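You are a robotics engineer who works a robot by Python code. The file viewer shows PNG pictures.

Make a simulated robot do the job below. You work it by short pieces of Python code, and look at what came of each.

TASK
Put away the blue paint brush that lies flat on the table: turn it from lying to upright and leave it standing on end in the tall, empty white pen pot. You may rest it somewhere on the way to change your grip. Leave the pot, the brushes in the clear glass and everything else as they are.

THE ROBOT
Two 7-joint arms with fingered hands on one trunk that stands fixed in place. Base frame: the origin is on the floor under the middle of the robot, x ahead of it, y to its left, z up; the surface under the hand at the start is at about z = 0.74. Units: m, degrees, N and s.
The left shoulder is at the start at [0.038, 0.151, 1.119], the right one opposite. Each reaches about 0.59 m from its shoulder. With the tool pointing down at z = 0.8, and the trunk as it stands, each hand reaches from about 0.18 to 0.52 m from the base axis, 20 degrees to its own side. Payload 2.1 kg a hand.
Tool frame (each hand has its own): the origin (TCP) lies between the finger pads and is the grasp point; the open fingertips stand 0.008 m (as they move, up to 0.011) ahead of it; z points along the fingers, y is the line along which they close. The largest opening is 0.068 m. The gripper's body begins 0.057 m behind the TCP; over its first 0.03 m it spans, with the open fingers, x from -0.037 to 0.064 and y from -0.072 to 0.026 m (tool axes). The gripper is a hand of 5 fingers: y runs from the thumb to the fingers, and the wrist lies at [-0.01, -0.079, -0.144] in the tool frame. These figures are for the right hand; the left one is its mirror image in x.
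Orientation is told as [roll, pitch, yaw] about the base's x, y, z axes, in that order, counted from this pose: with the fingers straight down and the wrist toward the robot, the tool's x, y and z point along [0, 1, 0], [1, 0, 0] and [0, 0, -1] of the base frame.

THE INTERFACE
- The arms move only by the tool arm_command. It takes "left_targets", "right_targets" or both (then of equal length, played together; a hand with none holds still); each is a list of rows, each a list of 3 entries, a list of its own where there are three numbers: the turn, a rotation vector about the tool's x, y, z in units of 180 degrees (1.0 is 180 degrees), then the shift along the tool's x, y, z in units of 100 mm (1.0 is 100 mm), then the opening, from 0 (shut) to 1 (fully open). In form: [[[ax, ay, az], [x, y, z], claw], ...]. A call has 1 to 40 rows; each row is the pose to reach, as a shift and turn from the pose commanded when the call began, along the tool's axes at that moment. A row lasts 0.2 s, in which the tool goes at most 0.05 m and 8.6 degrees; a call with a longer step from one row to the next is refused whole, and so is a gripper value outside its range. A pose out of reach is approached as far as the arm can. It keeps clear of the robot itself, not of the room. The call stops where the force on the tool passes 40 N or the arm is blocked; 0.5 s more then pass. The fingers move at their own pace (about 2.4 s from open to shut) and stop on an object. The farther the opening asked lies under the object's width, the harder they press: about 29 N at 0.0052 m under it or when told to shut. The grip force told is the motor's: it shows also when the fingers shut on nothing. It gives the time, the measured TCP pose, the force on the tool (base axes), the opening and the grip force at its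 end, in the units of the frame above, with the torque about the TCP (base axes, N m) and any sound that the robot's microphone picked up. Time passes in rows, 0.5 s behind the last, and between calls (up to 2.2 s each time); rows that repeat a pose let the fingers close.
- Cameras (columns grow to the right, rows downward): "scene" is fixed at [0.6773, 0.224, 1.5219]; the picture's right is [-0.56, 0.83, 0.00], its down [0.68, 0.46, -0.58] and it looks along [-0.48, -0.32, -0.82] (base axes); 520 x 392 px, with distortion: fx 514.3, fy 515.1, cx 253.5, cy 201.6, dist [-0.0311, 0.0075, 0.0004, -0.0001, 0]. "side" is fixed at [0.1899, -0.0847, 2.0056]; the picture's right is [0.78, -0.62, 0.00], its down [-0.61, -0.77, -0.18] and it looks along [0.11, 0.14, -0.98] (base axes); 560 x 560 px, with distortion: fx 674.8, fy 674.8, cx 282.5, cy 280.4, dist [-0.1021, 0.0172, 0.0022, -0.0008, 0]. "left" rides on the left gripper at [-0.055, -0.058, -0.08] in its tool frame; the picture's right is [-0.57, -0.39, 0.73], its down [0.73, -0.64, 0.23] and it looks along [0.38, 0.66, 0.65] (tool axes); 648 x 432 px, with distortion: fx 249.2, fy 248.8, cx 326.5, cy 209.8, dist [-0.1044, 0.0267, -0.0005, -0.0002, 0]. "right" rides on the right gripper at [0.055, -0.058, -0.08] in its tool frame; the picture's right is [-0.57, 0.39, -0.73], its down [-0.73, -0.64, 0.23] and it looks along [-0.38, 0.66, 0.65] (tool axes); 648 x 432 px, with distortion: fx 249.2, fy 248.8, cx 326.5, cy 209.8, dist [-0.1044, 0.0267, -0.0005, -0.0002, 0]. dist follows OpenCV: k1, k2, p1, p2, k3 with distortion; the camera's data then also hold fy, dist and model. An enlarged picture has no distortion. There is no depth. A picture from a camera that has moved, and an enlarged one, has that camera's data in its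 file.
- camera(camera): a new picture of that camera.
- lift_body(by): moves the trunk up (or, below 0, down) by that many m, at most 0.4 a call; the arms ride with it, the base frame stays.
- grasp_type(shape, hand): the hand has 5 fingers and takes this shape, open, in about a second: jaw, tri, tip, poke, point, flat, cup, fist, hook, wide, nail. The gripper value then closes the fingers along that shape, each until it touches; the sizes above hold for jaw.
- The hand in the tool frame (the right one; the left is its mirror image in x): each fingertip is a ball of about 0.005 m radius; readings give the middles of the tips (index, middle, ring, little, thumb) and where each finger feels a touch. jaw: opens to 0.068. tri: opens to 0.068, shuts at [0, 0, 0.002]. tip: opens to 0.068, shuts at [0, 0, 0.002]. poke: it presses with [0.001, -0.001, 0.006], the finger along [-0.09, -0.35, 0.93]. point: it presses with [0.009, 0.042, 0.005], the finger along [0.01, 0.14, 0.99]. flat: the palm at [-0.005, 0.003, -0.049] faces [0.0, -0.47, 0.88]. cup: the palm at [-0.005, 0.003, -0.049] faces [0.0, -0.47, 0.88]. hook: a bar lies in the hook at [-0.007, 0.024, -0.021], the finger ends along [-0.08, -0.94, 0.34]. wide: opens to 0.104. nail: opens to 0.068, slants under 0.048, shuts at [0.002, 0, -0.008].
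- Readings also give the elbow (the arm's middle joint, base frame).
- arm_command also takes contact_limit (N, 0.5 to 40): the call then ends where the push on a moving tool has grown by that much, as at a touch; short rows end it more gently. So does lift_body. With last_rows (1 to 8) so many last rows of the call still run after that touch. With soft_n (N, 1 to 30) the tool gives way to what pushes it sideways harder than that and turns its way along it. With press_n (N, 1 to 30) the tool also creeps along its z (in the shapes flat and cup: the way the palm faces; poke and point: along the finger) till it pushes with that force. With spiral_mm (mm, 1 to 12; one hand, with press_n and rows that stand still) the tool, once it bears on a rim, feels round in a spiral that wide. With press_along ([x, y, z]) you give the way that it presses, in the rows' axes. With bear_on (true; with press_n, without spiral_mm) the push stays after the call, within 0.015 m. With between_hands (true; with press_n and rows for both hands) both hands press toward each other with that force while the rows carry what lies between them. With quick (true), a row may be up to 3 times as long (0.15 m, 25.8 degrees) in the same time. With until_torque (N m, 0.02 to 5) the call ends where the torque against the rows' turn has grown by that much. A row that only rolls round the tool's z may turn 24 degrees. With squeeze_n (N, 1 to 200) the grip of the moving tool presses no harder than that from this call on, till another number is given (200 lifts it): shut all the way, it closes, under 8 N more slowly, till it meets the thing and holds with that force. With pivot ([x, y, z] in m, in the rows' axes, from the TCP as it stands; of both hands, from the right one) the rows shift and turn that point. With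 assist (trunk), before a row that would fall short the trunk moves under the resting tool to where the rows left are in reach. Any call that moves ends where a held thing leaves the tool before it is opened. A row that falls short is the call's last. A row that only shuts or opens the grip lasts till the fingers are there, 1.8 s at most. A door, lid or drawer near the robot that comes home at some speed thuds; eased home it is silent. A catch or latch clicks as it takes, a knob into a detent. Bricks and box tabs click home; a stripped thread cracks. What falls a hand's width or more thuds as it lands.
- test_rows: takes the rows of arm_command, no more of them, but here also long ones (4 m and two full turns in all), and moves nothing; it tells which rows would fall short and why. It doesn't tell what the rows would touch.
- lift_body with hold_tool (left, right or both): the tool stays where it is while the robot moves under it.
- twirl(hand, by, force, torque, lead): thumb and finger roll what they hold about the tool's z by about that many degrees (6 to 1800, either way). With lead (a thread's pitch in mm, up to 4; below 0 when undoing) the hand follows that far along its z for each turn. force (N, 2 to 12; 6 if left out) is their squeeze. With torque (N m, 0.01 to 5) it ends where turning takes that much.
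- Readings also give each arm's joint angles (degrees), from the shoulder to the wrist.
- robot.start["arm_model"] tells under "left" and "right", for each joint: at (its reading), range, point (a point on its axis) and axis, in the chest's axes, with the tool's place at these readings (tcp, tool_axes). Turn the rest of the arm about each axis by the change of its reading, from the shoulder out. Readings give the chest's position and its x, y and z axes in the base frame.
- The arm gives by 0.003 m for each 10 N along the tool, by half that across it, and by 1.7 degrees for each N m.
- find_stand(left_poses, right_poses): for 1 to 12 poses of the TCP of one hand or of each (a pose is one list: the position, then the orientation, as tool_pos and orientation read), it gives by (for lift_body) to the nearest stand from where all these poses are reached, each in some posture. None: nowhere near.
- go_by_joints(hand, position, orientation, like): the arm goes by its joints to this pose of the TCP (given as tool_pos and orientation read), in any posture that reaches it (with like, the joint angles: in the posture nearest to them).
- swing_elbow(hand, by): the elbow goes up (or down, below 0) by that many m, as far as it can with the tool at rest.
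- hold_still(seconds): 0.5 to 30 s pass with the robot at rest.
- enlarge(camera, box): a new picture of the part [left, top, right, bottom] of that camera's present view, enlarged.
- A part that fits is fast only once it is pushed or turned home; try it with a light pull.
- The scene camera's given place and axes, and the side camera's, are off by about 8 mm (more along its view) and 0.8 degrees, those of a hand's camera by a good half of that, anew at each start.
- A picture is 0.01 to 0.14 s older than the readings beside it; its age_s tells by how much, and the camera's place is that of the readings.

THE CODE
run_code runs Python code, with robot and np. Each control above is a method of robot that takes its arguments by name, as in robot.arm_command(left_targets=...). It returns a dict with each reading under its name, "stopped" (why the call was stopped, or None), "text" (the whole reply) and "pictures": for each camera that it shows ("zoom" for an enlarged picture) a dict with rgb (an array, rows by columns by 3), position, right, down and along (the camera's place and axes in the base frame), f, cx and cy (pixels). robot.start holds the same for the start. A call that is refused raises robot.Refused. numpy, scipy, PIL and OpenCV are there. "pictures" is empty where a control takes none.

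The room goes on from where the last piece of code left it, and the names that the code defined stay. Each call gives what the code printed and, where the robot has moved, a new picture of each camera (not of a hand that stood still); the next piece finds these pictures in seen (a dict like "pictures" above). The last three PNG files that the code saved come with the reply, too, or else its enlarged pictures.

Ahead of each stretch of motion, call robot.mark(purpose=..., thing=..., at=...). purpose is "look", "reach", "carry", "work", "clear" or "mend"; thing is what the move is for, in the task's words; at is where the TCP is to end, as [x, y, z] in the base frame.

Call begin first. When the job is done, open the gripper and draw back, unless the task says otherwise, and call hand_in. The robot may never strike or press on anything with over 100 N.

Request:
begin()

```text
The code runs in /workdir/runs/start0.
time: 0.0
left_tool_pos: [0.3646, 0.198, 1.1461]
left_orientation: [0.0, 0.1, 0.1]
left_force: [-0.5, -0.3, 0.4]
left_ft_torque: [0.04, 0.0, -0.01]
left_opening: 0.0679
left_grip_force: 0.1
left_shape: jaw
left_fingertips: [[-0.004, 0.0381, 0.003], [0.0064, 0.039, 0.0029], [0.0174, 0.0389, 0.0], [0.0278, 0.0368, -0.012], [0.0002, -0.0384, 0.0006]]
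left_joint angles: [91.2, 47.3, -35.1, 102.6, 66.8, -115.7, 36.8]
left_elbow: [0.1972, 0.3017, 1.1311]
right_tool_pos: [0.3977, -0.1182, 1.0784]
right_orientation: [0.0, 0.1, 0.0]
right_force: [0.2, -0.3, 0.3]
right_ft_torque: [-0.01, 0.01, 0.02]
right_opening: 0.0681
right_grip_force: 0.1
right_shape: jaw
right_fingertips: [[0.0038, 0.0384, 0.0018], [-0.0074, 0.0381, 0.0032], [-0.018, 0.0389, -0.0005], [-0.028, 0.0371, -0.0118], [0.0002, -0.0394, 0.0014]]
right_joint angles: [83.6, 36.3, -46.8, 105.5, 55.5, -106.9, 49.2]
right_elbow: [0.223, -0.2652, 1.0987]
trunk travel left (down, up): [-0.359, 0.544]
chest position: [0.0229, -0.0, 1.1206]
chest axes: [[0.9965, -0.0002, -0.0839], [0.0002, 1.0, -0.0004], [0.0839, 0.0004, 0.9965]]
at 0 s; pictures: scene, right, left, side
```

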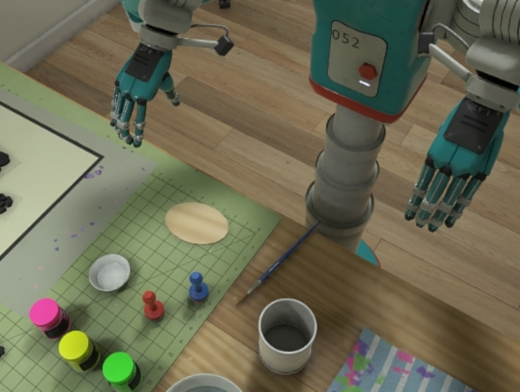

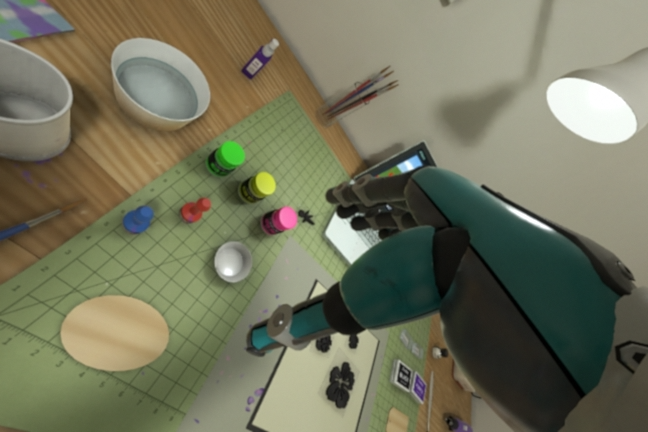

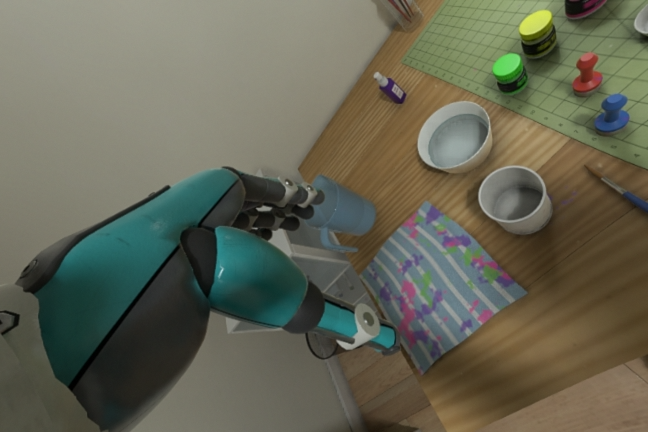

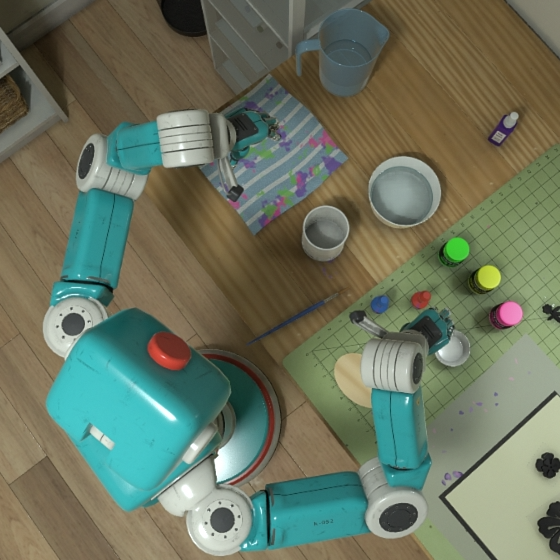

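```python
import numpy as np, cv2, json
from PIL import Image
S=robot.start
print(S.keys())
print(S['arm_model'])
for k,p in S['pictures'].items():
    print(k,{a:(b if a!='rgb' else b.shape) for a,b in p.items()})
z1=robot.enlarge(camera='scene',box=[220,205,340,325])
z2=robot.enlarge(camera='side',box=[240,260,360,380])
for z in (z1,z2):
    print(z['text']); print({a:(b if a!='rgb' else b.shape) for a,b in z['pictures']['zoom'].items()})
```

```text
dict_keys(['stopped', 'text', 'time', 'left_tool_pos', 'left_orientation', 'left_force', 'left_ft_torque', 'left_opening', 'left_grip_force', 'left_shape', 'left_fingertips', 'left_joint angles', 'left_elbow', 'right_tool_pos', 'right_orientation', 'right_force', 'right_ft_torque', 'right_opening', 'right_grip_force', 'right_shape', 'right_fingertips', 'right_joint angles', 'right_elbow', 'trunk travel left (down, up)', 'chest position', 'chest axes', 'pictures', 'arm_model'])
{'left': {'at': [91.15, 47.33, -35.11, 102.57, 66.75, -115.72, 36.83], 'range': [[-66.0, 170.0], [-23.0, 147.0], [-147.0, 147.0], [2.0, 144.0], [-164.0, 164.0], [-115.0, 115.0], [-172.0, 172.0]], 'point': [[0.0148, 0.0912, 0.0], [0.0148, 0.1504, 0.0], [0.0592, 0.1985, 0.0011], [0.1729, 0.301, 0.0248], [0.2078, 0.2822, 0.0817], [0.2414, 0.2081, 0.1919], [0.2782, 0.2081, 0.1511]], 'axis': [[0.0, -1.0, -0.0004], [-0.0248, -0.0004, 0.9997], [-0.6776, -0.7352, -0.0171], [0.6156, -0.5543, -0.5602], [-0.2453, 0.5408, -0.8046], [-0.4452, -0.8001, -0.4021], [-0.6695, -0.0009, 0.7429]], 'slides': [False, False, False, False, False, False, False], 'tcp': [0.3329, 0.1983, 0.0556], 'tool_axes': [[-0.0002, 1.0, 0.001], [0.9962, 0.0001, 0.0876], [0.0876, 0.001, -0.9962]]}, 'right': {'at': [83.6, 36.33, -46.85, 105.52, 55.48, -106.86, 49.17], 'range': [[-66.0, 170.0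], [-23.0, 147.0], [-147.0, 147.0], [2.0, 144.0], [-164.0, 164.0], [-115.0, 115.0], [-172.0, 172.0]], 'point': [[0.0148, -0.0922, -0.0001], [0.0148, -0.1513, -0.0001], [0.0673, -0.1902, -0.0058], [0.2025, -0.2658, -0.0029], [0.2429, -0.2296, 0.0402], [0.2799, -0.1303, 0.1271], [0.3167, -0.1302, 0.0863]], 'axis': [[0.0, -1.0, -0.0004], [-0.1068, 0.0004, -0.9943], [0.801, -0.5924, -0.0863], [-0.325, -0.5513, 0.7684], [0.2702, 0.7245, 0.6341], [0.5626, -0.6533, 0.5067], [0.6694, 0.0002, -0.7429]], 'slides': [False, False, False, False, False, False, False], 'tcp': [0.3714, -0.1203, -0.0092], 'tool_axes': [[-0.0007, 1.0, -0.0003], [0.9962, 0.0007, 0.0875], [0.0875, -0.0002, -0.9962]]}}
scene {'position': array([0.6773, 0.224 , 1.5219]), 'right': array([-0.5574,  0.8302,  0.    ]), 'down': array([ 0.6785,  0.4556, -0.5763]), 'along': array([-0.4784, -0.3212, -0.8172]), 'f': 514.3, 'cx': 253.5, 'cy': 201.6, 'fy': 515.1, 'dist': array([-0.0311,  0.0075,  0.0004, -0.0001,  0.    ]), 'model': 'radial', 'age_s': 0.081, 'rgb': (392, 520, 3)}
right {'position': array([ 0.3385, -0.0637,  1.1568]), 'right': array([ 0.3891, -0.5647,  0.7279]), 'down': array([-0.6395, -0.7343, -0.2277]), 'along': array([ 0.663 , -0.3768, -0.6468]), 'f': 249.2, 'cx': 326.5, 'cy': 209.8, 'fy': 248.8, 'dist': array([-0.1044,  0.0267, -0.0005, -0.0002,  0.    ]), 'model': 'radial', 'age_s': 0.013, 'rgb': (432, 648, 3)}
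left {'position': array([0.3068, 0.1429, 1.2269]), 'right': array([-0.3871, -0.5659, -0.728 ]), 'down': array([-0.6404,  0.733 , -0.2293]), 'along': array([ 0.6633,  0.3775, -0.6462]), 'f': 249.2, 'cx': 326.5, 'cy': 209.8, 'fy': 248.8, 'dist': array([-0.1044,  0.0267, -0.0005, -0.0002,  0.    ]), 'model': 'radial', 'age_s': 0.036, 'rgb': (432, 648, 3)}
side {'position': array([ 0.1899, -0.0847,  2.0056]), 'right': array([ 0.7848, -0.6198,  0.    ]), 'down': array([-0.61  , -0.7724, -0.1771]), 'along': array([ 0.1097,  0.139 , -0.9842]), 'f': 674.8, 'cx': 282.5, 'cy': 280.4, 'fy': 674.8, 'dist': array([-0.1021,  0.0172,  0.0022, -0.0008,  0.    ]), 'model': 'radial', 'age_s': 0.067, 'rgb': (560, 560, 3)}
3.26 times; it has an f, cx and cy of its own
{'position': array([0.6773, 0.224 , 1.5219]), 'right': array([-0.5574,  0.8302,  0.    ]), 'down': array([ 0.6785,  0.4556, -0.5763]), 'along': array([-0.4784, -0.3212, -0.8172]), 'f': 1677.2, 'cx': 173.2, 'cy': -11.3, 'age_s': 0.081, 'rgb': (392, 520, 3)}
4.65 times; it has an f, cx and cy of its own
{'position': array([ 0.1899, -0.0847,  2.0056]), 'right': array([ 0.7848, -0.6198,  0.    ]), 'down': array([-0.61  , -0.7724, -0.1771]), 'along': array([ 0.1097,  0.139 , -0.9842]), 'f': 3140.7, 'cx': 197.9, 'cy': 95.0, 'age_s': 0.067, 'rgb': (560, 560, 3)}
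at 0 s; pictures: 002_zoom.png, 003_zoom.png
```

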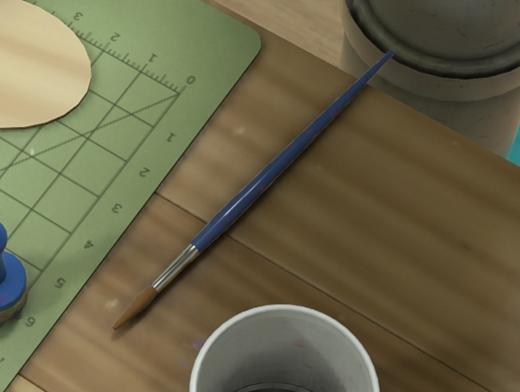

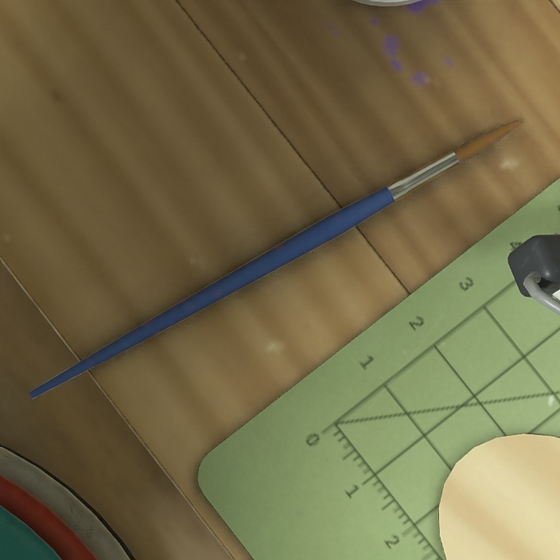

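```python
def ray(p,uv):
    uv=np.array(uv,float)
    if 'dist' in p:
        K=np.array([[p['f'],0,p['cx']],[0,p.get('fy',p['f']),p['cy']],[0,0,1]])
        x,y=cv2.undistortPointsIter(uv.reshape(1,1,2),K,np.array(p['dist']),None,None,(cv2.TERM_CRITERIA_COUNT|cv2.TERM_CRITERIA_EPS,100,1e-9)).ravel()
    else:
        x=(uv[0]-p['cx'])/p['f'];y=(uv[1]-p['cy'])/p.get('fy',p['f'])
    d=np.array(p['along'])+x*np.array(p['right'])+y*np.array(p['down'])
    return np.array(p['position']),d/np.linalg.norm(d)
def tri(*rs):
    A=np.zeros((3,3));b=np.zeros(3)
    for o,d in rs:
        M=np.eye(3)-np.outer(d,d);A+=M;b+=M@o
    X=np.linalg.solve(A,b)
    return X,[float(np.linalg.norm(np.cross(X-o,d))) for o,d in rs]
def onz(r,z):
    o,d=r;return o+d*(z-o[2])/d[2]
def proj(p,X):
    X=np.atleast_2d(X)-np.array(p['position'])
    c=np.stack([X@p['right'],X@p['down'],X@p['along']],1)
    K=np.array([[p['f'],0,p['cx']],[0,p.get('fy',p['f']),p['cy']],[0,0,1]])
    return cv2.projectPoints(c,np.zeros(3),np.zeros(3),K,np.array(p.get('dist',np.zeros(5))))[0].reshape(-1,2)
np.set_printoptions(precision=4,suppress=True)
A=z1['pictures']['zoom'];B=z2['pictures']['zoom']
for n,a,b in [('end',(392,52),(31,396)),('tip',(113,329),(521,120)),('ferr0',(197,247),(390,194)),('ferr1',(156,289),(457,156)),('mat0',(180,93),(336,423)),('edgecross',(365,82),(82,366)),('seam',(156,193),(409,293)),('spot',(112,303),(509,164)),('spot2',(239,131),(274,347))]:
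    print(n,tri(ray(A,a),ray(B,b)),onz(ray(A,a),.744),onz(ray(B,b),.744))
z3=robot.enlarge(camera='scene',box=[240,285,340,385])
z4=robot.enlarge(camera='side',box=[280,190,370,280])
z5=robot.enlarge(camera='right',box=[300,50,420,140])
```

```text
end (array([0.1998, 0.0415, 0.7559]), [0.004440106469835913, 0.004440106469835981]) [0.19   0.0425 0.744 ] [0.2019 0.0387 0.744 ]
tip (array([0.4202, 0.0081, 0.7626]), [0.006774294279968392, 0.00677429427996844]) [0.4102 0.0087 0.744 ] [0.4274 0.0037 0.744 ]
ferr0 (array([0.3604, 0.0175, 0.7617]), [0.006731713443355382, 0.006731713443355398]) [0.3495 0.0186 0.744 ] [0.3664 0.0131 0.744 ]
ferr1 (array([0.3909, 0.013 , 0.7617]), [0.007052104419559022, 0.007052104419559025]) [0.3805 0.0143 0.744 ] [0.3976 0.0084 0.744 ]
mat0 (array([ 0.287 , -0.0409,  0.7565]), [0.006004317351418143, 0.006004317351418124]) [ 0.2775 -0.04    0.744 ] [ 0.2912 -0.0456  0.744 ]
edgecross (array([0.2231, 0.0384, 0.7534]), [0.004335170444682463, 0.00433517044468247]) [0.2153 0.04   0.744 ] [0.2254 0.0355 0.744 ]
seam (array([ 0.3427, -0.0185,  0.7535]), [0.00593564223873675, 0.005935642238736724]) [ 0.3354 -0.0164  0.744 ] [ 0.3471 -0.023   0.744 ]
spot (array([ 0.4065, -0.0023,  0.7548]), [0.006712328247698063, 0.006712328247698135]) [0.3991 0.0003 0.744 ] [ 0.4121 -0.0073  0.744 ]
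spot2 (array([ 0.2872, -0.0024,  0.7534]), [0.0053174543314765035, 0.00531745433147652]) [ 0.2797 -0.0005  0.744 ] [ 0.2907 -0.0063  0.744 ]
at 0 s; pictures: 004_zoom.png, 005_zoom.png, 006_zoom.png
```

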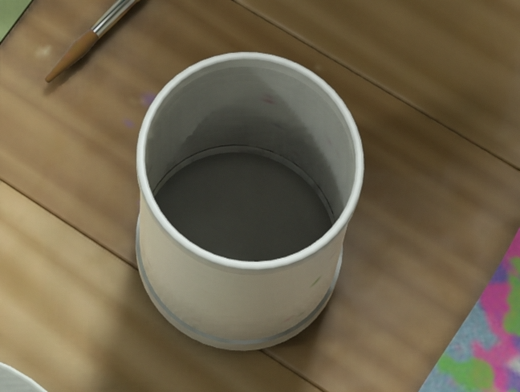

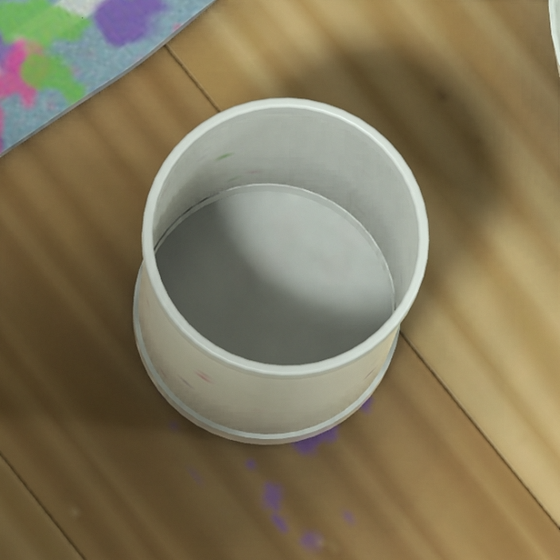

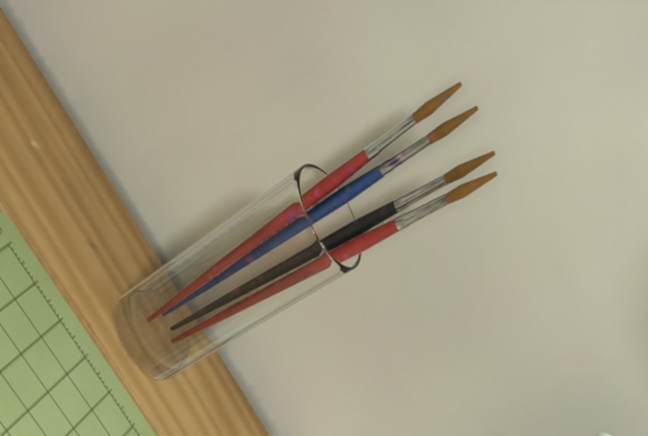

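```python
z6=robot.enlarge(camera='left',box=[468,130,648,250])
z7=robot.enlarge(camera='right',box=[0,160,180,280])
z8=robot.enlarge(camera='right',box=[0,25,210,165])
```

```text
at 0 s; pictures: 007_zoom.png, 008_zoom.png, 009_zoom.png
```

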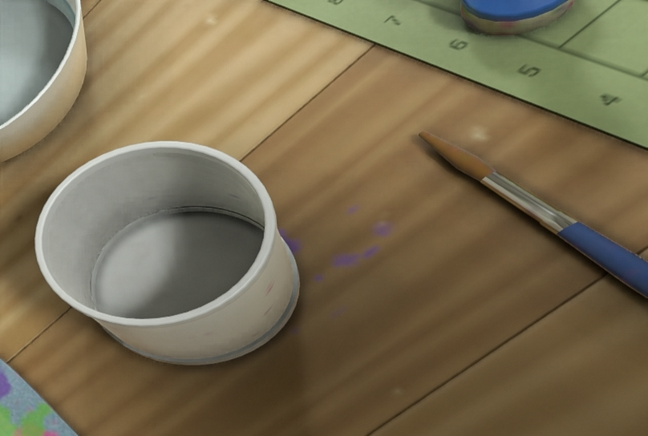

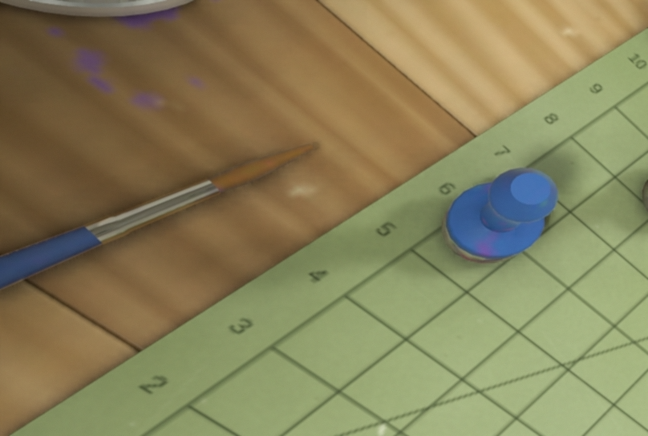

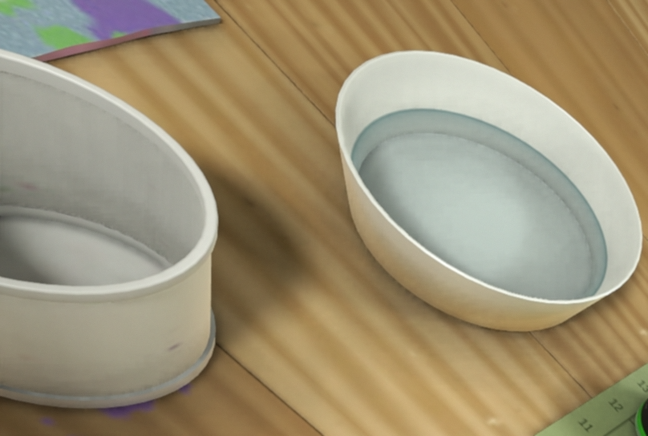

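```python
from scipy.optimize import least_squares
from scipy.spatial.transform import Rotation as Rot
P=S['pictures']
L=z6['pictures']['zoom'];R=z7['pictures']['zoom'];R2=z8['pictures']['zoom'];A3=z3['pictures']['zoom'];B4=z4['pictures']['zoom']
def up(p,box,k,name):
    im=Image.fromarray(p['rgb']).crop(box);im=im.resize((im.width*k,im.height*k),Image.BICUBIC);im.save(name)
z9=robot.enlarge(camera='scene',box=[10,242,210,392])
z10=robot.enlarge(camera='side',box=[355,200,535,380])
z11=robot.enlarge(camera='left',box=[438,0,648,140])
z12=robot.enlarge(camera='right',box=[100,130,310,270])
im=Image.new('RGB',(1296,1000))
im.paste(Image.fromarray(z9['pictures']['zoom']['rgb']),(0,0))
Image.fromarray(z9['pictures']['zoom']['rgb']).save('a.png')
Image.fromarray(z10['pictures']['zoom']['rgb']).save('b.png')
Image.fromarray(np.vstack([z11['pictures']['zoom']['rgb'],z12['pictures']['zoom']['rgb']])).save('c.png')
```

```text
at 0 s; pictures: a.png, b.png, c.png
```

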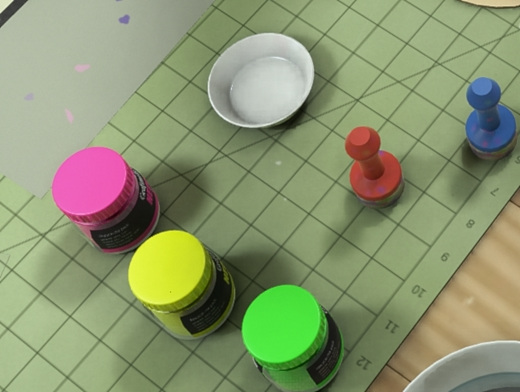

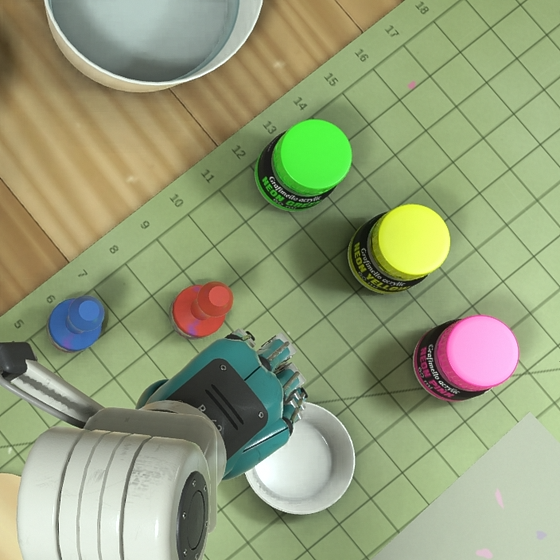

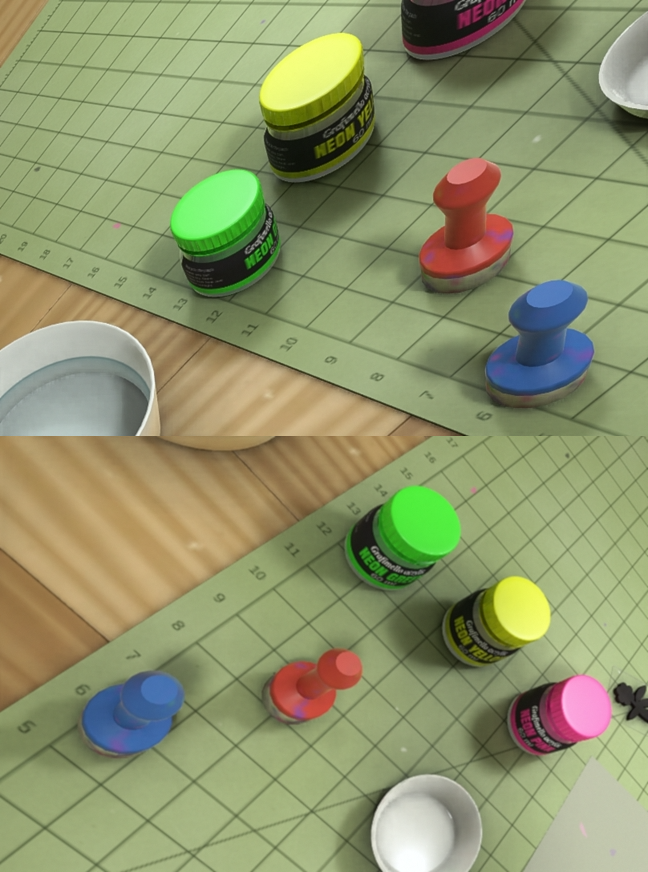

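```python
A9=z9['pictures']['zoom'];B10=z10['pictures']['zoom'];L11=z11['pictures']['zoom'];R12=z12['pictures']['zoom']
obs={
'tip':[('scene',A,(113,329)),('side',B,(521,120)),('left',L,(419,134)),('right',R,(318,145))],
'ferr0':[('scene',A,(197,247)),('side',B,(390,194)),('left',L,(567,228)),('right',R,(94,235))],
'ferr1':[('scene',A,(156,289)),('side',B,(457,156)),('left',L,(486,175)),('right',R,(214,186))],
'end':[('scene',A,(392,52)),('side',B,(31,396))],
'seam':[('scene',A,(156,193)),('side',B,(409,293)),('right',R,(139,351))],
'seam2':[('left',L,(373,44)),('right',R,(475,135)),('side',B10,(69,261)),('scene',A9,(507,200))],
'seam3':[('left',L11,(203,337)),('right',R12,(299,512-436)),('side',B10,(216,146)),('scene',A9,(386,365))],
'spot':[('scene',A,(112,303)),('side',B,(509,164)),('left',L,(478,133)),('right',R,(301,190))],
'spot2':[('scene',A,(239,131)),('side',B,(274,347))],
'mat0':[('scene',A,(180,93)),('side',B,(336,423))],
'purple':[('side',B,(421,78)),('left',L,(383,229)),('right',R,(146,100)),('scene',A3,(129,124))],
'green':[('scene',A9,(281,323)),('side',B10,(316,153)),('left',L11,(216,204)),('right',R12,(425,521-436))],
'yellow':[('scene',A9,(166,267)),('side',B10,(414,239)),('left',L11,(311,72)),('right',R12,(521,609-436))],
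'pink':[('scene',A9,(88,181)),('side',B10,(483,350)),('right',R12,(585,706-436))],
'red':[('scene',A9,(361,137)),('side',B10,(218,295)),('left',L11,(467,172)),('right',R12,(346,665-436))],
'blue':[('scene',A9,(483,87)),('side',B10,(88,309)),('left',L11,(549,294)),('right',R12,(158,690-436))],
'pinkspot':[('side',B10,(412,86)),('left',L11,(117,226)),('right',R12,(473,490-436))],
'whitespot':[('scene',A9,(278,162)),('left',L11,(537,140)),('right',R12,(403,749-436))],
'corner':[('side',B10,(530,412)),('right',R12,(593,758-436)),('scene',A9,(43,198))],
}
def corr(p,v):
    # v: shift and turn in the camera's own axes
    q=dict(p);M=np.stack([p['right'],p['down'],p['along']],1)
    M2=M@Rot.from_rotvec(v[3:]).as_matrix()
    q['position']=np.array(p['position'])+M@v[:3];q['right'],q['down'],q['along']=M2.T
    return q
cams=['scene','side','left','right']
def bundle(obs,flat,zprior=(.74,.003),extra=None):
    names=list(obs)
    X0=np.concatenate([np.zeros(24)]+[tri(*[ray(p,uv) for c,p,uv in obs[n]])[0] for n in names]+[[.74]])
    def res(x):
        r=[]
        for i,c in enumerate(cams):
            k=1 if i<2 else .55
            v=x[6*i:6*i+6]
            r+=list(v[:3]/(np.array([.005,.005,.008])*k))+list(v[3:]/(np.radians(.5)*k))
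        for j,n in enumerate(names):
            X=x[24+3*j:27+3*j]
            for c,p,uv in obs[n]:
                i=cams.index(c)
                r+=list((proj(corr(p,x[6*i:6*i+6]),X)[0]-uv)/(1.5 if not n.startswith('ferr') else 3))
            if n in flat: r.append((X[2]-x[-1])/.0005)
        r.append((x[-1]-zprior[0])/zprior[1])
        if extra: r+=extra(x)
        return np.array(r)
    s=least_squares(res,X0,x_scale=.01)
    return {c:s.x[6*i:6*i+6] for i,c in enumerate(cams)},{n:s.x[24+3*j:27+3*j] for j,n in enumerate(names)},s
flat=['seam','seam2','seam3','spot','spot2','purple']
for zp in [(.74,.02),(.74,.002)]:
    C,PT,s=bundle(obs,flat,zp)
    print(s.cost,s.x[-1]);
    for c in cams: print(c,C[c][:3],np.degrees(C[c][3:]))
    for n in PT: print(n,PT[n])
# pot rim
rim=[('scene',A3,[(250,52),(364,160),(136,158),(251,269),(170,81),(331,84),(172,241),(331,236)]),
     ('side',B4,[(287,98),(429,238),(141,238),(284,377),(185,138),(388,139),(183,337),(387,336)]),
     ('left',L,[(160,141),(35,240),(276,222),(140,326),(73,173),(240,162),(237,290),(70,304)])]
def rr(x):
    r=[]
    for c,p,uvs in rim:
        for uv in uvs:
            X=onz(ray(corr(p,C[c]),uv),x[2]);r.append(np.linalg.norm(X[:2]-x[:2])-x[3])
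    return r
s=least_squares(rr,[.43,.1,.84,.04]);print(s.x,np.array(s.fun))
```

```text
154.2509839387641 0.7388287066961202
scene [-0.0043 -0.0071 -0.0144] [-0.7664 -0.2574 -0.6496]
side [-0.0005  0.0018  0.0089] [ 0.1419 -0.1558 -0.1582]
left [0.0002 0.0014 0.0021] [-0.3498 -0.0377  0.0028]
right [-0.0003 -0.0007  0.0015] [-0.4262  0.1421  0.1525]
tip [0.4241 0.0079 0.7463]
ferr0 [0.3645 0.0171 0.7472]
ferr1 [0.3948 0.0127 0.7476]
end [0.2008 0.0415 0.7485]
seam [ 0.3458 -0.0187  0.7392]
seam2 [ 0.4665 -0.0188  0.739 ]
seam3 [ 0.588 -0.017  0.739]
spot [ 0.4105 -0.0022  0.7392]
spot2 [ 0.2887 -0.0026  0.7392]
mat0 [ 0.2894 -0.0414  0.7472]
purple [0.4061 0.047  0.7373]
green [ 0.6102 -0.0626  0.7988]
yellow [ 0.6234 -0.1385  0.7965]
pink [ 0.6127 -0.214   0.7948]
red [ 0.505  -0.0916  0.8157]
blue [ 0.4402 -0.0513  0.8189]
pinkspot [ 0.7114 -0.0657  0.733 ]
whitespot [ 0.5292 -0.157   0.7374]
corner [ 0.6313 -0.2675  0.733 ]
154.2719110105665 0.7398555932790811
scene [-0.0042 -0.0072 -0.0141] [-0.7477 -0.2522 -0.6502]
side [-0.0005  0.0018  0.0096] [ 0.1458 -0.1595 -0.1566]
left [0.0001 0.0013 0.0019] [-0.3444 -0.0384 -0.0052]
right [-0.0002 -0.0008  0.0011] [-0.4219  0.1438  0.1594]
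tip [0.4239 0.0079 0.7473]
ferr0 [0.3644 0.0172 0.7482]
ferr1 [0.3946 0.0128 0.7486]
end [0.2009 0.0415 0.7495]
seam [ 0.3457 -0.0186  0.7402]
seam2 [ 0.4662 -0.0187  0.74  ]
seam3 [ 0.5875 -0.0169  0.74  ]
spot [ 0.4103 -0.0021  0.7402]
spot2 [ 0.2887 -0.0025  0.7403]
mat0 [ 0.2893 -0.0412  0.7482]
purple [0.406  0.0471 0.7384]
green [ 0.6098 -0.0625  0.7997]
yellow [ 0.6229 -0.1383  0.7974]
pink [ 0.6123 -0.2136  0.7957]
red [ 0.5047 -0.0914  0.8165]
blue [ 0.44   -0.0512  0.8197]
pinkspot [ 0.7108 -0.0656  0.734 ]
whitespot [ 0.5288 -0.1567  0.7384]
corner [ 0.6308 -0.2671  0.734 ]
[0.4354 0.1106 0.8436 0.0406] [-0.      0.0024 -0.0013  0.0004 -0.0014  0.0024  0.0004  0.0009 -0.0005
  0.0012 -0.0005  0.0011 -0.0013  0.0008  0.0007  0.0013 -0.0003 -0.0005
 -0.0005 -0.0011 -0.0006 -0.0004 -0.0023 -0.0011]
at 0 s; pictures: none, as the robot has not moved
```

```python
for n in obs:
    print(n,[(c,np.round(proj(corr(p,C[c]),PT[n])[0]-uv,1).tolist()) for c,p,uv in obs[n]])
R0=np.array([[0,1,0],[1,0,0],[0,0,-1]],float).T
def ori2R(o): return Rot.from_euler('xyz',o,degrees=True).as_matrix()@R0
def R2ori(M): return Rot.from_matrix(M@R0.T).as_euler('xyz',degrees=True)
def row(p0,M0,p,M,g):
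    return [list(map(float,Rot.from_matrix(M0.T@M).as_rotvec()/np.pi)),list(map(float,M0.T@(np.array(p)-p0)/.1)),float(g)]
p0=np.array(S['right_tool_pos']);M0=ori2R(S['right_orientation'])
bd=PT['tip']-PT['end'];bd[2]=0;print(np.linalg.norm(bd));bd/=np.linalg.norm(bd)
yaw=np.degrees(np.arctan2(bd[1],bd[0]));print(yaw)
Mg=ori2R([0,0,yaw+90]);pg=PT['end']+bd*.135;pg[2]=.744
def Mplace(heading,turn): return Rot.from_euler('z',heading,degrees=True).as_matrix()@Rot.from_euler('y',-turn,degrees=True).as_matrix()@ori2R([0,0,90])
for hd in (-30,-10,10,30,50):
    d=np.array([np.cos(np.radians(hd)),np.sin(np.radians(hd)),0])
    seq=[(pg+[0,0,.08],Mg),(pg,Mg),(pg+[0,0,.05],Mg),(np.array([.37,.05,.95]),Mplace((hd+yaw)/2,45)),(np.array([.435,.11,1.01]),Mplace(hd,90)),(np.array([.435,.11,.88])+d*.035,Mplace(hd,76))]
    t=robot.test_rows(right_targets=[row(p0,M0,p,M,1) for p,M in seq]);print(hd,t['text'])
```

```text
tip [('scene', [-4.2, 3.0]), ('side', [-0.4, 0.5]), ('left', [0.6, -3.1]), ('right', [-3.9, -0.6])]
ferr0 [('scene', [-6.1, 4.5]), ('side', [1.4, -1.5]), ('left', [2.3, -0.9]), ('right', [-3.5, -0.6])]
ferr1 [('scene', [-5.7, 2.3]), ('side', [-0.2, -1.0]), ('left', [2.5, 0.5]), ('right', [-2.1, -1.9])]
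end [('scene', [0.6, 0.0]), ('side', [0.4, 0.2])]
seam [('scene', [-1.1, 3.6]), ('side', [0.6, 0.2]), ('right', [-0.9, 1.7])]
seam2 [('left', [0.6, 0.2]), ('right', [0.6, 0.1]), ('side', [-0.3, 0.4]), ('scene', [0.9, 1.7])]
seam3 [('left', [2.0, 0.8]), ('right', [-0.7, 2.1]), ('side', [-0.3, -4.1]), ('scene', [-1.6, 0.3])]
spot [('scene', [-3.1, 3.3]), ('side', [-0.5, -0.8]), ('left', [1.3, 1.1]), ('right', [-0.8, 0.8])]
spot2 [('scene', [0.1, 3.5]), ('side', [-0.6, 2.2])]
mat0 [('scene', [-0.2, -0.0]), ('side', [-0.2, -0.1])]
purple [('side', [2.6, -1.4]), ('left', [-5.2, -0.4]), ('right', [5.8, -0.6]), ('scene', [12.1, -13.4])]
green [('scene', [-1.9, -1.1]), ('side', [-1.9, 1.7]), ('left', [-1.7, 1.3]), ('right', [0.9, -0.1])]
yellow [('scene', [-0.3, -0.8]), ('side', [-0.6, 1.0]), ('left', [-1.3, 0.7]), ('right', [1.0, 0.4])]
pink [('scene', [1.3, 0.6]), ('side', [0.4, 0.4]), ('right', [1.1, 0.1])]
red [('scene', [-0.9, 0.2]), ('side', [-0.8, 0.1]), ('left', [0.8, 0.7]), ('right', [0.7, -1.1])]
blue [('scene', [-1.3, 0.9]), ('side', [0.2, -0.7]), ('left', [1.3, 0.2]), ('right', [-0.5, -1.0])]
pinkspot [('side', [-0.3, -0.0]), ('left', [-0.3, -0.0]), ('right', [0.3, 0.4])]
whitespot [('scene', [0.7, 0.8]), ('left', [0.1, -0.5]), ('right', [0.0, 0.1])]
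corner [('side', [0.1, 0.8]), ('right', [-2.2, -2.0]), ('scene', [-1.4, -1.2])]
0.22554995253065982
-8.558805702955587
-30 every row is in reach
right fingertips at the last pose, as now bent (base frame): [[0.484, 0.123, 0.876], [0.487, 0.122, 0.886], [0.487, 0.122, 0.898], [0.478, 0.125, 0.91], [0.445, 0.056, 0.88]]
-10 every row is in reach
right fingertips at the last pose, as now bent (base frame): [[0.475, 0.139, 0.876], [0.479, 0.14, 0.886], [0.479, 0.14, 0.898], [0.469, 0.139, 0.91], [0.462, 0.064, 0.88]]
10 every row is in reach
right fingertips at the last pose, as now bent (base frame): [[0.462, 0.152, 0.876], [0.466, 0.153, 0.886], [0.465, 0.153, 0.898], [0.457, 0.15, 0.91], [0.476, 0.076, 0.88]]
30 every row is in reach
right fingertips at the last pose, as now bent (base frame): [[0.446, 0.159, 0.876], [0.448, 0.162, 0.886], [0.448, 0.162, 0.898], [0.441, 0.155, 0.91], [0.484, 0.092, 0.88]]
50 right hand would fall short: row 6 (row 6: the arm is stretched; short by 0.057 m and 7.0 degrees; the last pose is in reach with the trunk moved by -0.2 m; with assist the robot looks for a place from which the rows are in reach)
right fingertips at the last pose, as now bent (base frame): [[0.427, 0.16, 0.876], [0.429, 0.164, 0.886], [0.429, 0.163, 0.898], [0.424, 0.155, 0.91], [0.486, 0.111, 0.88]]
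at 0 s; pictures: scene, side
```

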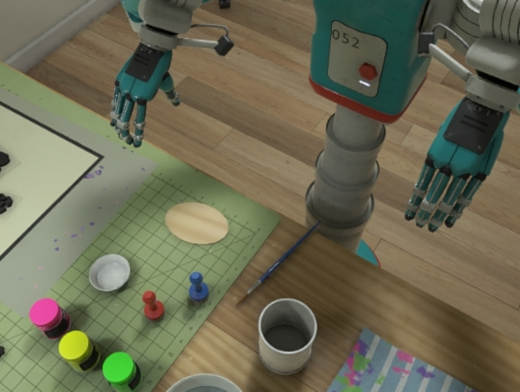

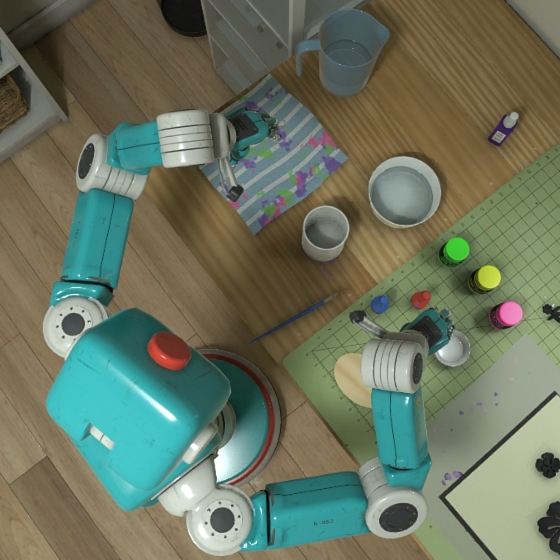

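```python
obs['purple']=obs['purple'][:3]
names=list(obs)
def extra(x):
    return [ (x[24+3*names.index(n)+2]-x[-1]-.001)/.001 for n in ('mat0','pinkspot','whitespot','corner')]
for zp in [(.74,.02),(.74,.002)]:
    C,PT,s=bundle(obs,flat,zp,extra)
    print(s.cost,s.x[-1]);
for c in cams: print(c,C[c][:3],np.degrees(C[c][3:]))
for n in PT: print(n,PT[n],[(c,np.round(proj(corr(p,C[c]),PT[n])[0]-uv,1).tolist()) for c,p,uv in obs[n]])
s=least_squares(rr,[.43,.1,.84,.04]);print(s.x,np.array(s.fun));POT=s.x
AM=S['arm_model']['right']
def fk(q,chest_p=np.array(S['chest position']),chest_M=np.array(S['chest axes']).T):
    Rm=np.eye(3);t=np.zeros(3);pts=[]
    for i in range(7):
        a=np.array(AM['axis'][i]);p=np.array(AM['point'][i])
        pts.append(chest_p+chest_M@(Rm@p+t))
        Ri=Rot.from_rotvec(a/np.linalg.norm(a)*np.radians(q[i]-AM['at'][i])).as_matrix()
        t=Rm@(p-Ri@p)+t;Rm=Rm@Ri
    return chest_p+chest_M@(Rm@np.array(AM['tcp'])+t),chest_M@Rm@np.array(AM['tool_axes']).T,np.array(pts)
rg=np.array(AM['range'])
def ik(p,M,q0):
    def f(q):
        a,b,_=fk(q)
        return np.r_[(a-p)*1000,np.degrees(Rot.from_matrix(b.T@M).as_rotvec())*2,(q-q0)*.02]
    s=least_squares(f,np.clip(q0,rg[:,0]+.1,rg[:,1]-.1),bounds=(rg[:,0],rg[:,1]));return s.x,np.linalg.norm(s.fun[:6])
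from scipy.spatial.transform import Slerp
for hd in (-8,10,25):
    d=np.array([np.cos(np.radians(hd)),np.sin(np.radians(hd)),0])
    seq=[(p0,M0),(pg+[0,0,.08],Mg),(pg,Mg),(pg+[0,0,.05],Mg),(np.array([.37,.05,.95]),Mplace((hd+yaw)/2,45)),(np.array([.435,.11,1.01]),Mplace(hd,90)),(np.array([.435,.11,.88])+d*.035,Mplace(hd,76))]
    q=np.array(S['right_joint angles']);print(hd)
    for (a,Ma),(b,Mb) in zip(seq[:-1],seq[1:]):
        sl=Slerp([0,1],Rot.from_matrix([Ma,Mb]))
        for u in np.linspace(0,1,9)[1:]: q,e=ik(a+(b-a)*u,sl(u).as_matrix(),q)
        print(np.round(q),round(e,2),fk(q)[2][3],fk(q)[2][5])
```

```text
31.660126879528853 0.7404726069906854
31.663531727067475 0.7400582118945997
scene [-0.004   0.0008 -0.0084] [-0.4125 -0.2839  0.2498]
side [0.0015 0.0026 0.0102] [ 0.1145 -0.2145 -0.2539]
left [-0.0006  0.0032  0.0012] [-0.1502  0.0768 -0.1961]
right [ 0.0018  0.0007 -0.0001] [-0.261   0.1727  0.034 ]
tip [0.4242 0.0065 0.745 ] [('scene', [-1.3, 1.4]), ('side', [0.1, 0.9]), ('left', [-0.5, -2.2]), ('right', [-2.3, 0.1])]
ferr0 [0.3642 0.0158 0.7454] [('scene', [-3.3, 1.3]), ('side', [0.6, -0.7]), ('left', [0.9, 0.4]), ('right', [-1.3, -0.5])]
ferr1 [0.3946 0.0114 0.7459] [('scene', [-2.8, 0.1]), ('side', [-0.3, -0.4]), ('left', [1.2, 1.6]), ('right', [-0.1, -1.4])]
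end [0.2008 0.0406 0.7409] [('scene', [0.6, 0.0]), ('side', [0.4, 0.2])]
seam [ 0.3456 -0.02    0.7399] [('scene', [0.5, -1.0]), ('side', [0.4, -0.0]), ('right', [0.0, -0.4])]
seam2 [ 0.4663 -0.0202  0.74  ] [('left', [0.1, -0.1]), ('right', [1.3, 0.1]), ('side', [0.3, 0.4]), ('scene', [3.0, 0.1])]
seam3 [ 0.5878 -0.0186  0.7403] [('left', [2.2, 0.6]), ('right', [0.0, 3.3]), ('side', [1.2, -4.0]), ('scene', [1.2, 1.3])]
spot [ 0.4103 -0.0036  0.74  ] [('scene', [-0.5, -0.3]), ('side', [-0.0, -1.0]), ('left', [0.5, 0.6]), ('right', [0.3, 0.1])]
spot2 [ 0.2896 -0.0036  0.74  ] [('scene', [0.7, -0.8]), ('side', [0.7, -0.3])]
mat0 [ 0.2895 -0.0427  0.7416] [('scene', [-0.4, 1.2]), ('side', [-0.5, 0.6])]
purple [0.4039 0.0457 0.7402] [('side', [-0.7, 0.3]), ('left', [-0.6, 0.4]), ('right', [0.5, 0.4])]
green [ 0.6095 -0.0638  0.8012] [('scene', [-0.3, -0.6]), ('side', [-0.9, 1.5]), ('left', [-1.7, 0.8]), ('right', [1.0, 0.3])]
yellow [ 0.622  -0.1391  0.8002] [('scene', [0.4, -0.2]), ('side', [-0.3, 0.9]), ('left', [-1.1, 0.2]), ('right', [0.8, 0.5])]
pink [ 0.6106 -0.2139  0.8   ] [('scene', [0.9, 0.6]), ('side', [0.1, 0.4]), ('right', [1.0, 0.1])]
red [ 0.5048 -0.0929  0.8168] [('scene', [-1.1, -0.8]), ('side', [-0.1, 0.2]), ('left', [0.3, 0.9]), ('right', [0.1, -0.8])]
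blue [ 0.4402 -0.0529  0.8184] [('scene', [-1.4, -0.9]), ('side', [0.7, -0.1]), ('left', [0.2, 0.9]), ('right', [-0.4, -0.5])]
pinkspot [ 0.7074 -0.0659  0.7404] [('side', [-1.3, -0.4]), ('left', [0.0, -1.5]), ('right', [0.5, -0.5])]
whitespot [ 0.5283 -0.1579  0.7409] [('scene', [0.9, 0.7]), ('left', [-0.1, -1.1]), ('right', [-0.3, 0.1])]
corner [ 0.6283 -0.2666  0.7409] [('side', [-0.3, 0.6]), ('right', [-1.4, -1.9]), ('scene', [-1.4, -1.2])]
[0.437  0.1093 0.8374 0.0409] [-0.0003  0.0009 -0.0006  0.0001 -0.0008  0.0012  0.0007 -0.0002 -0.0003
  0.0001  0.0004  0.0008 -0.0005  0.0002  0.0012  0.0003  0.0002  0.0001
 -0.0002 -0.0005 -0.     -0.0001 -0.002  -0.0005]
-8
[ 52.  22. -67.  85.  70. -58. -32.] 0.01 [ 0.1998 -0.2115  0.9835] [ 0.3323 -0.0584  0.9677]
[ 45.  14. -68.  62.  74. -47. -51.] 0.0 [ 0.1871 -0.1803  0.9606] [ 0.3323 -0.0584  0.8878]
[ 49.  20. -68.  78.  70. -53. -38.] 0.0 [ 0.1943 -0.203   0.9739] [ 0.3323 -0.0584  0.9377]
[ 59.  20. -68. 114.  23. -68. -15.] 0.0 [ 0.2162 -0.2037  1.0022] [ 0.2649 -0.0148  1.0586]
[ 61.   4. -77.  90. -27. -51. -11.] 0.0 [ 0.2241 -0.1426  1.0031] [0.2816 0.0515 1.0199]
[ 53.  -5. -75.  54. -41. -27.  11.] 0.01 [ 0.2023 -0.1079  0.9802] [0.3229 0.0457 0.9244]
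10
[ 52.  22. -67.  85.  70. -58. -32.] 0.01 [ 0.1998 -0.2115  0.9835] [ 0.3323 -0.0584  0.9677]
[ 45.  14. -68.  62.  74. -47. -51.] 0.0 [ 0.1871 -0.1803  0.9606] [ 0.3323 -0.0584  0.8878]
[ 49.  20. -68.  78.  70. -53. -38.] 0.0 [ 0.1943 -0.203   0.9739] [ 0.3323 -0.0584  0.9377]
[ 59.  23. -67. 113.  33. -60. -25.] 0.0 [ 0.2147 -0.2169  1.0067] [ 0.2764 -0.0305  1.0586]
[ 55.  11. -65.  92.  -7. -25. -34.] 0.0 [ 0.2132 -0.1703  0.9882] [0.3072 0.007  1.0199]
[ 52.  -2. -67.  50.  -7.  -0. -32.] 0.01 [ 0.2054 -0.1186  0.9809] [0.3482 0.0142 0.9244]
25
[ 52.  22. -67.  85.  70. -58. -32.] 0.01 [ 0.1998 -0.2115  0.9835] [ 0.3323 -0.0584  0.9677]
[ 45.  14. -68.  62.  74. -47. -51.] 0.0 [ 0.1871 -0.1803  0.9606] [ 0.3323 -0.0584  0.8878]
[ 49.  20. -68.  78.  70. -53. -38.] 0.0 [ 0.1943 -0.203   0.9739] [ 0.3323 -0.0584  0.9377]
[ 60.  26. -66. 111.  43. -54. -35.] 0.0 [ 0.2145 -0.2256  1.0118] [ 0.2876 -0.042   1.0586]
[ 66.  18. -75.  86.  30.  -4. -58.] 0.01 [ 0.2294 -0.1941  1.0206] [ 0.3382 -0.0226  1.0198]
[  69.   -5. -104.   33.   32.   25.  -36.] 0.02 [ 0.2287 -0.1072  1.0199] [ 0.376  -0.005   0.9244]
at 0 s; pictures: none, as the robot has not moved
```

```python
bd=PT['tip']-PT['end'];bd[2]=0;BL=np.linalg.norm(bd);bd/=BL
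yaw=np.degrees(np.arctan2(bd[1],bd[0]))
Mg=ori2R([0,0,yaw+90]);pg=PT['end']+bd*.140;pg[2]=.744
print(pg,yaw)
cmd={'p':p0.copy(),'M':M0.copy(),'g':1.0}
def ease(u): return u*u*(3-2*u)
def send(poses,test=False,**kw):
    rows=[row(cmd['p'],cmd['M'],p,M,g) for p,M,g in poses]
    if test: return robot.test_rows(right_targets=rows)
    r=robot.arm_command(right_targets=rows,**kw)
    cmd['p'],cmd['M'],cmd['g']=np.array(poses[-1][0]),poses[-1][1],poses[-1][2]
    return r
def show(r):
    print('\n'.join(l for l in r['text'].split('\n') if not l.startswith('left_')))
pre=pg+[0,0,.045]
robot.mark(purpose='reach',thing='blue paint brush',at=[float(v) for v in pg])
r=robot.grasp_type(shape='nail',hand='right');show(r)
n=17;sl=Slerp([0,1],Rot.from_matrix([M0,Mg]));poses=[]
ctrl=pre+[0,0,.11]
for i in range(1,n+1):
    u=ease(i/n)
    poses.append(((1-u)**2*p0+2*u*(1-u)*ctrl+u*u*pre,sl(u).as_matrix(),1+(.32-1)*min(1,i/13)))
r=send(poses);show(r);r_pre=r
```

```text
[0.3392 0.0194 0.744 ] -8.682230522038632
time: 0.9
right_tool_pos: [0.3977, -0.118, 1.0784]
right_orientation: [0.0, 0.1, 0.0]
right_force: [0.3, 0.8, 0.4]
right_ft_torque: [0.02, 0.01, 0.0]
right_opening: 0.0681
right_grip_force: 0.1
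right_shape: nail
right_fingertips: [[0.0007, 0.0373, 0.0001], [-0.0062, -0.0019, -0.0267], [-0.0165, -0.0045, -0.0353], [-0.024, -0.0062, -0.0362], [0.0001, -0.0379, -0.0007]]
right_joint angles: [83.6, 36.3, -46.9, 105.4, 55.5, -106.9, 49.2]
right_elbow: [0.223, -0.2652, 1.0987]
trunk travel left (down, up): [-0.359, 0.544]
chest position: [0.0228, -0.0, 1.1206]
chest axes: [[0.9965, 0.0, -0.0839], [-0.0001, 1.0, -0.0004], [0.0839, 0.0004, 0.9965]]
time: 4.8
right_tool_pos: [0.3403, 0.0166, 0.7889]
right_orientation: [0.1, 0.3, 81.3]
right_force: [0.4, 0.4, 0.0]
right_ft_torque: [0.03, 0.01, -0.03]
right_opening: 0.0203
right_grip_force: 0.1
right_shape: nail
right_fingertips: [[0.0008, 0.0162, -0.007], [-0.0059, -0.0024, -0.031], [-0.0157, -0.0056, -0.0354], [-0.0236, -0.0051, -0.0402], [0.0011, -0.0165, -0.0077]]
right_joint angles: [52.5, 21.5, -73.9, 77.4, 73.9, -48.9, -37.5]
right_elbow: [0.2011, -0.2075, 0.9877]
right joints allow a turn about the tool's z of: [150.0, -50.0]
trunk travel left (down, up): [-0.359, 0.544]
chest position: [0.0224, 0.0011, 1.1214]
chest axes: [[0.9965, -0.0001, -0.0835], [0.0, 1.0, -0.0009], [0.0835, 0.0009, 0.9965]]
at 5 s; pictures: scene, right, side
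```

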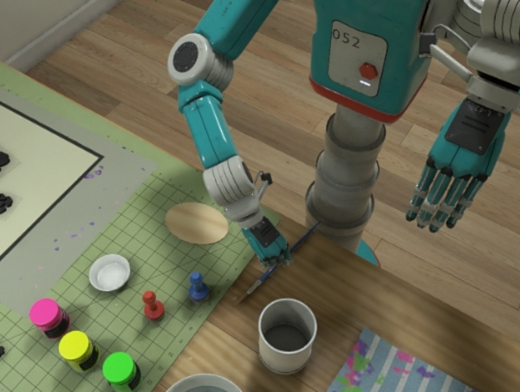

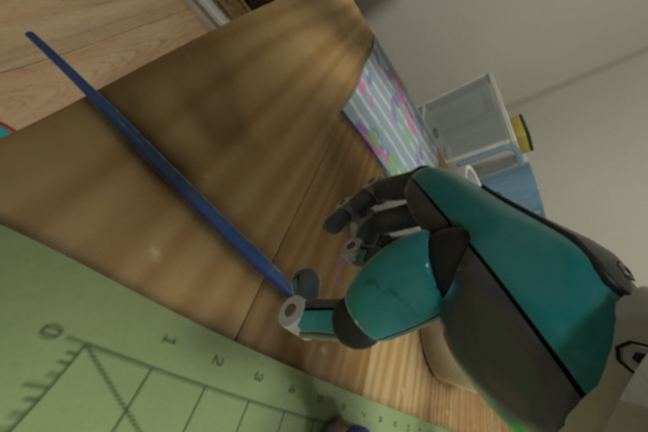

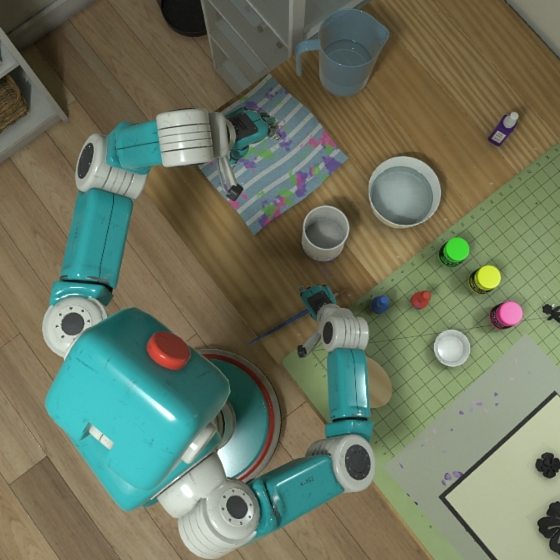

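```python
H=seen['right'];print({a:b for a,b in H.items() if a!='rgb'})
pm=np.array(r['right_tool_pos']);Mm=ori2R(r['right_orientation'])
print('cam in tool',Mm.T@(H['position']-pm))
Hc=corr(H,C['right'])
for n in ('end','seam','spot2','mat0'): print(n,proj(Hc,PT[n]),proj(H,PT[n]))
e1=robot.enlarge(camera='right',box=[170,200,380,340])['pictures']['zoom']
e2=robot.enlarge(camera='scene',box=[230,210,330,310])['pictures']['zoom']
e3=robot.enlarge(camera='side',box=[260,260,360,360])['pictures']['zoom']
def draw(p,pts,name=None,k=1):
    im=cv2.resize(np.ascontiguousarray(p['rgb']),None,fx=k,fy=k,interpolation=cv2.INTER_CUBIC)
    for X,col in pts:
        for uv in proj(p,X):
            if np.all(np.abs(uv)<5000): cv2.circle(im,tuple(int(round(v)) for v in (uv+.5)*k-.5),2,col,-1)
    if name: Image.fromarray(im).save(name)
    return im
tips=pm+np.array(r['right_fingertips'])[[0,4]]@Mm.T
line=np.array([np.r_[(PT['end']+bd*s)[:2],.7445] for s in np.arange(0,.23,.02)])
pts=[(line,(255,255,0)),(tips,(255,0,0)),(np.array([PT[n] for n in ('seam','spot2','mat0')]),(255,0,255))]
draw(Hc,pts,'a.png',2);draw(corr(e1,C['right']),pts,'b.png',2)
a=draw(corr(e2,C['scene']),pts);b=draw(corr(e3,C['side']),pts)
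im=np.zeros((560,1080,3),np.uint8);im[:392,:520]=a;im[:,520:]=b;Image.fromarray(im).save('c.png')
```

```text
{'position': array([ 0.275 , -0.0297,  0.8682]), 'right': array([0.6179, 0.302 , 0.726 ]), 'down': array([ 0.6281, -0.745 , -0.2246]), 'along': array([ 0.4731,  0.5948, -0.6499]), 'f': 249.2, 'cx': 326.5, 'cy': 209.8, 'fy': 248.8, 'dist': array([-0.1044,  0.0267, -0.0005, -0.0002,  0.    ]), 'model': 'radial', 'age_s': 0.035}
cam in tool [ 0.0577 -0.0561 -0.0789]
end [[23.8532 28.4435]] [[31.8711 32.7582]]
seam [[231.7131 335.4032]] [[235.6228 338.1313]]
spot2 [[151.3568 248.5463]] [[155.7453 251.2069]]
mat0 [[ 80.9733 337.0973]] [[ 86.0675 340.2109]]
at 5 s; pictures: a.png, b.png, c.png
```

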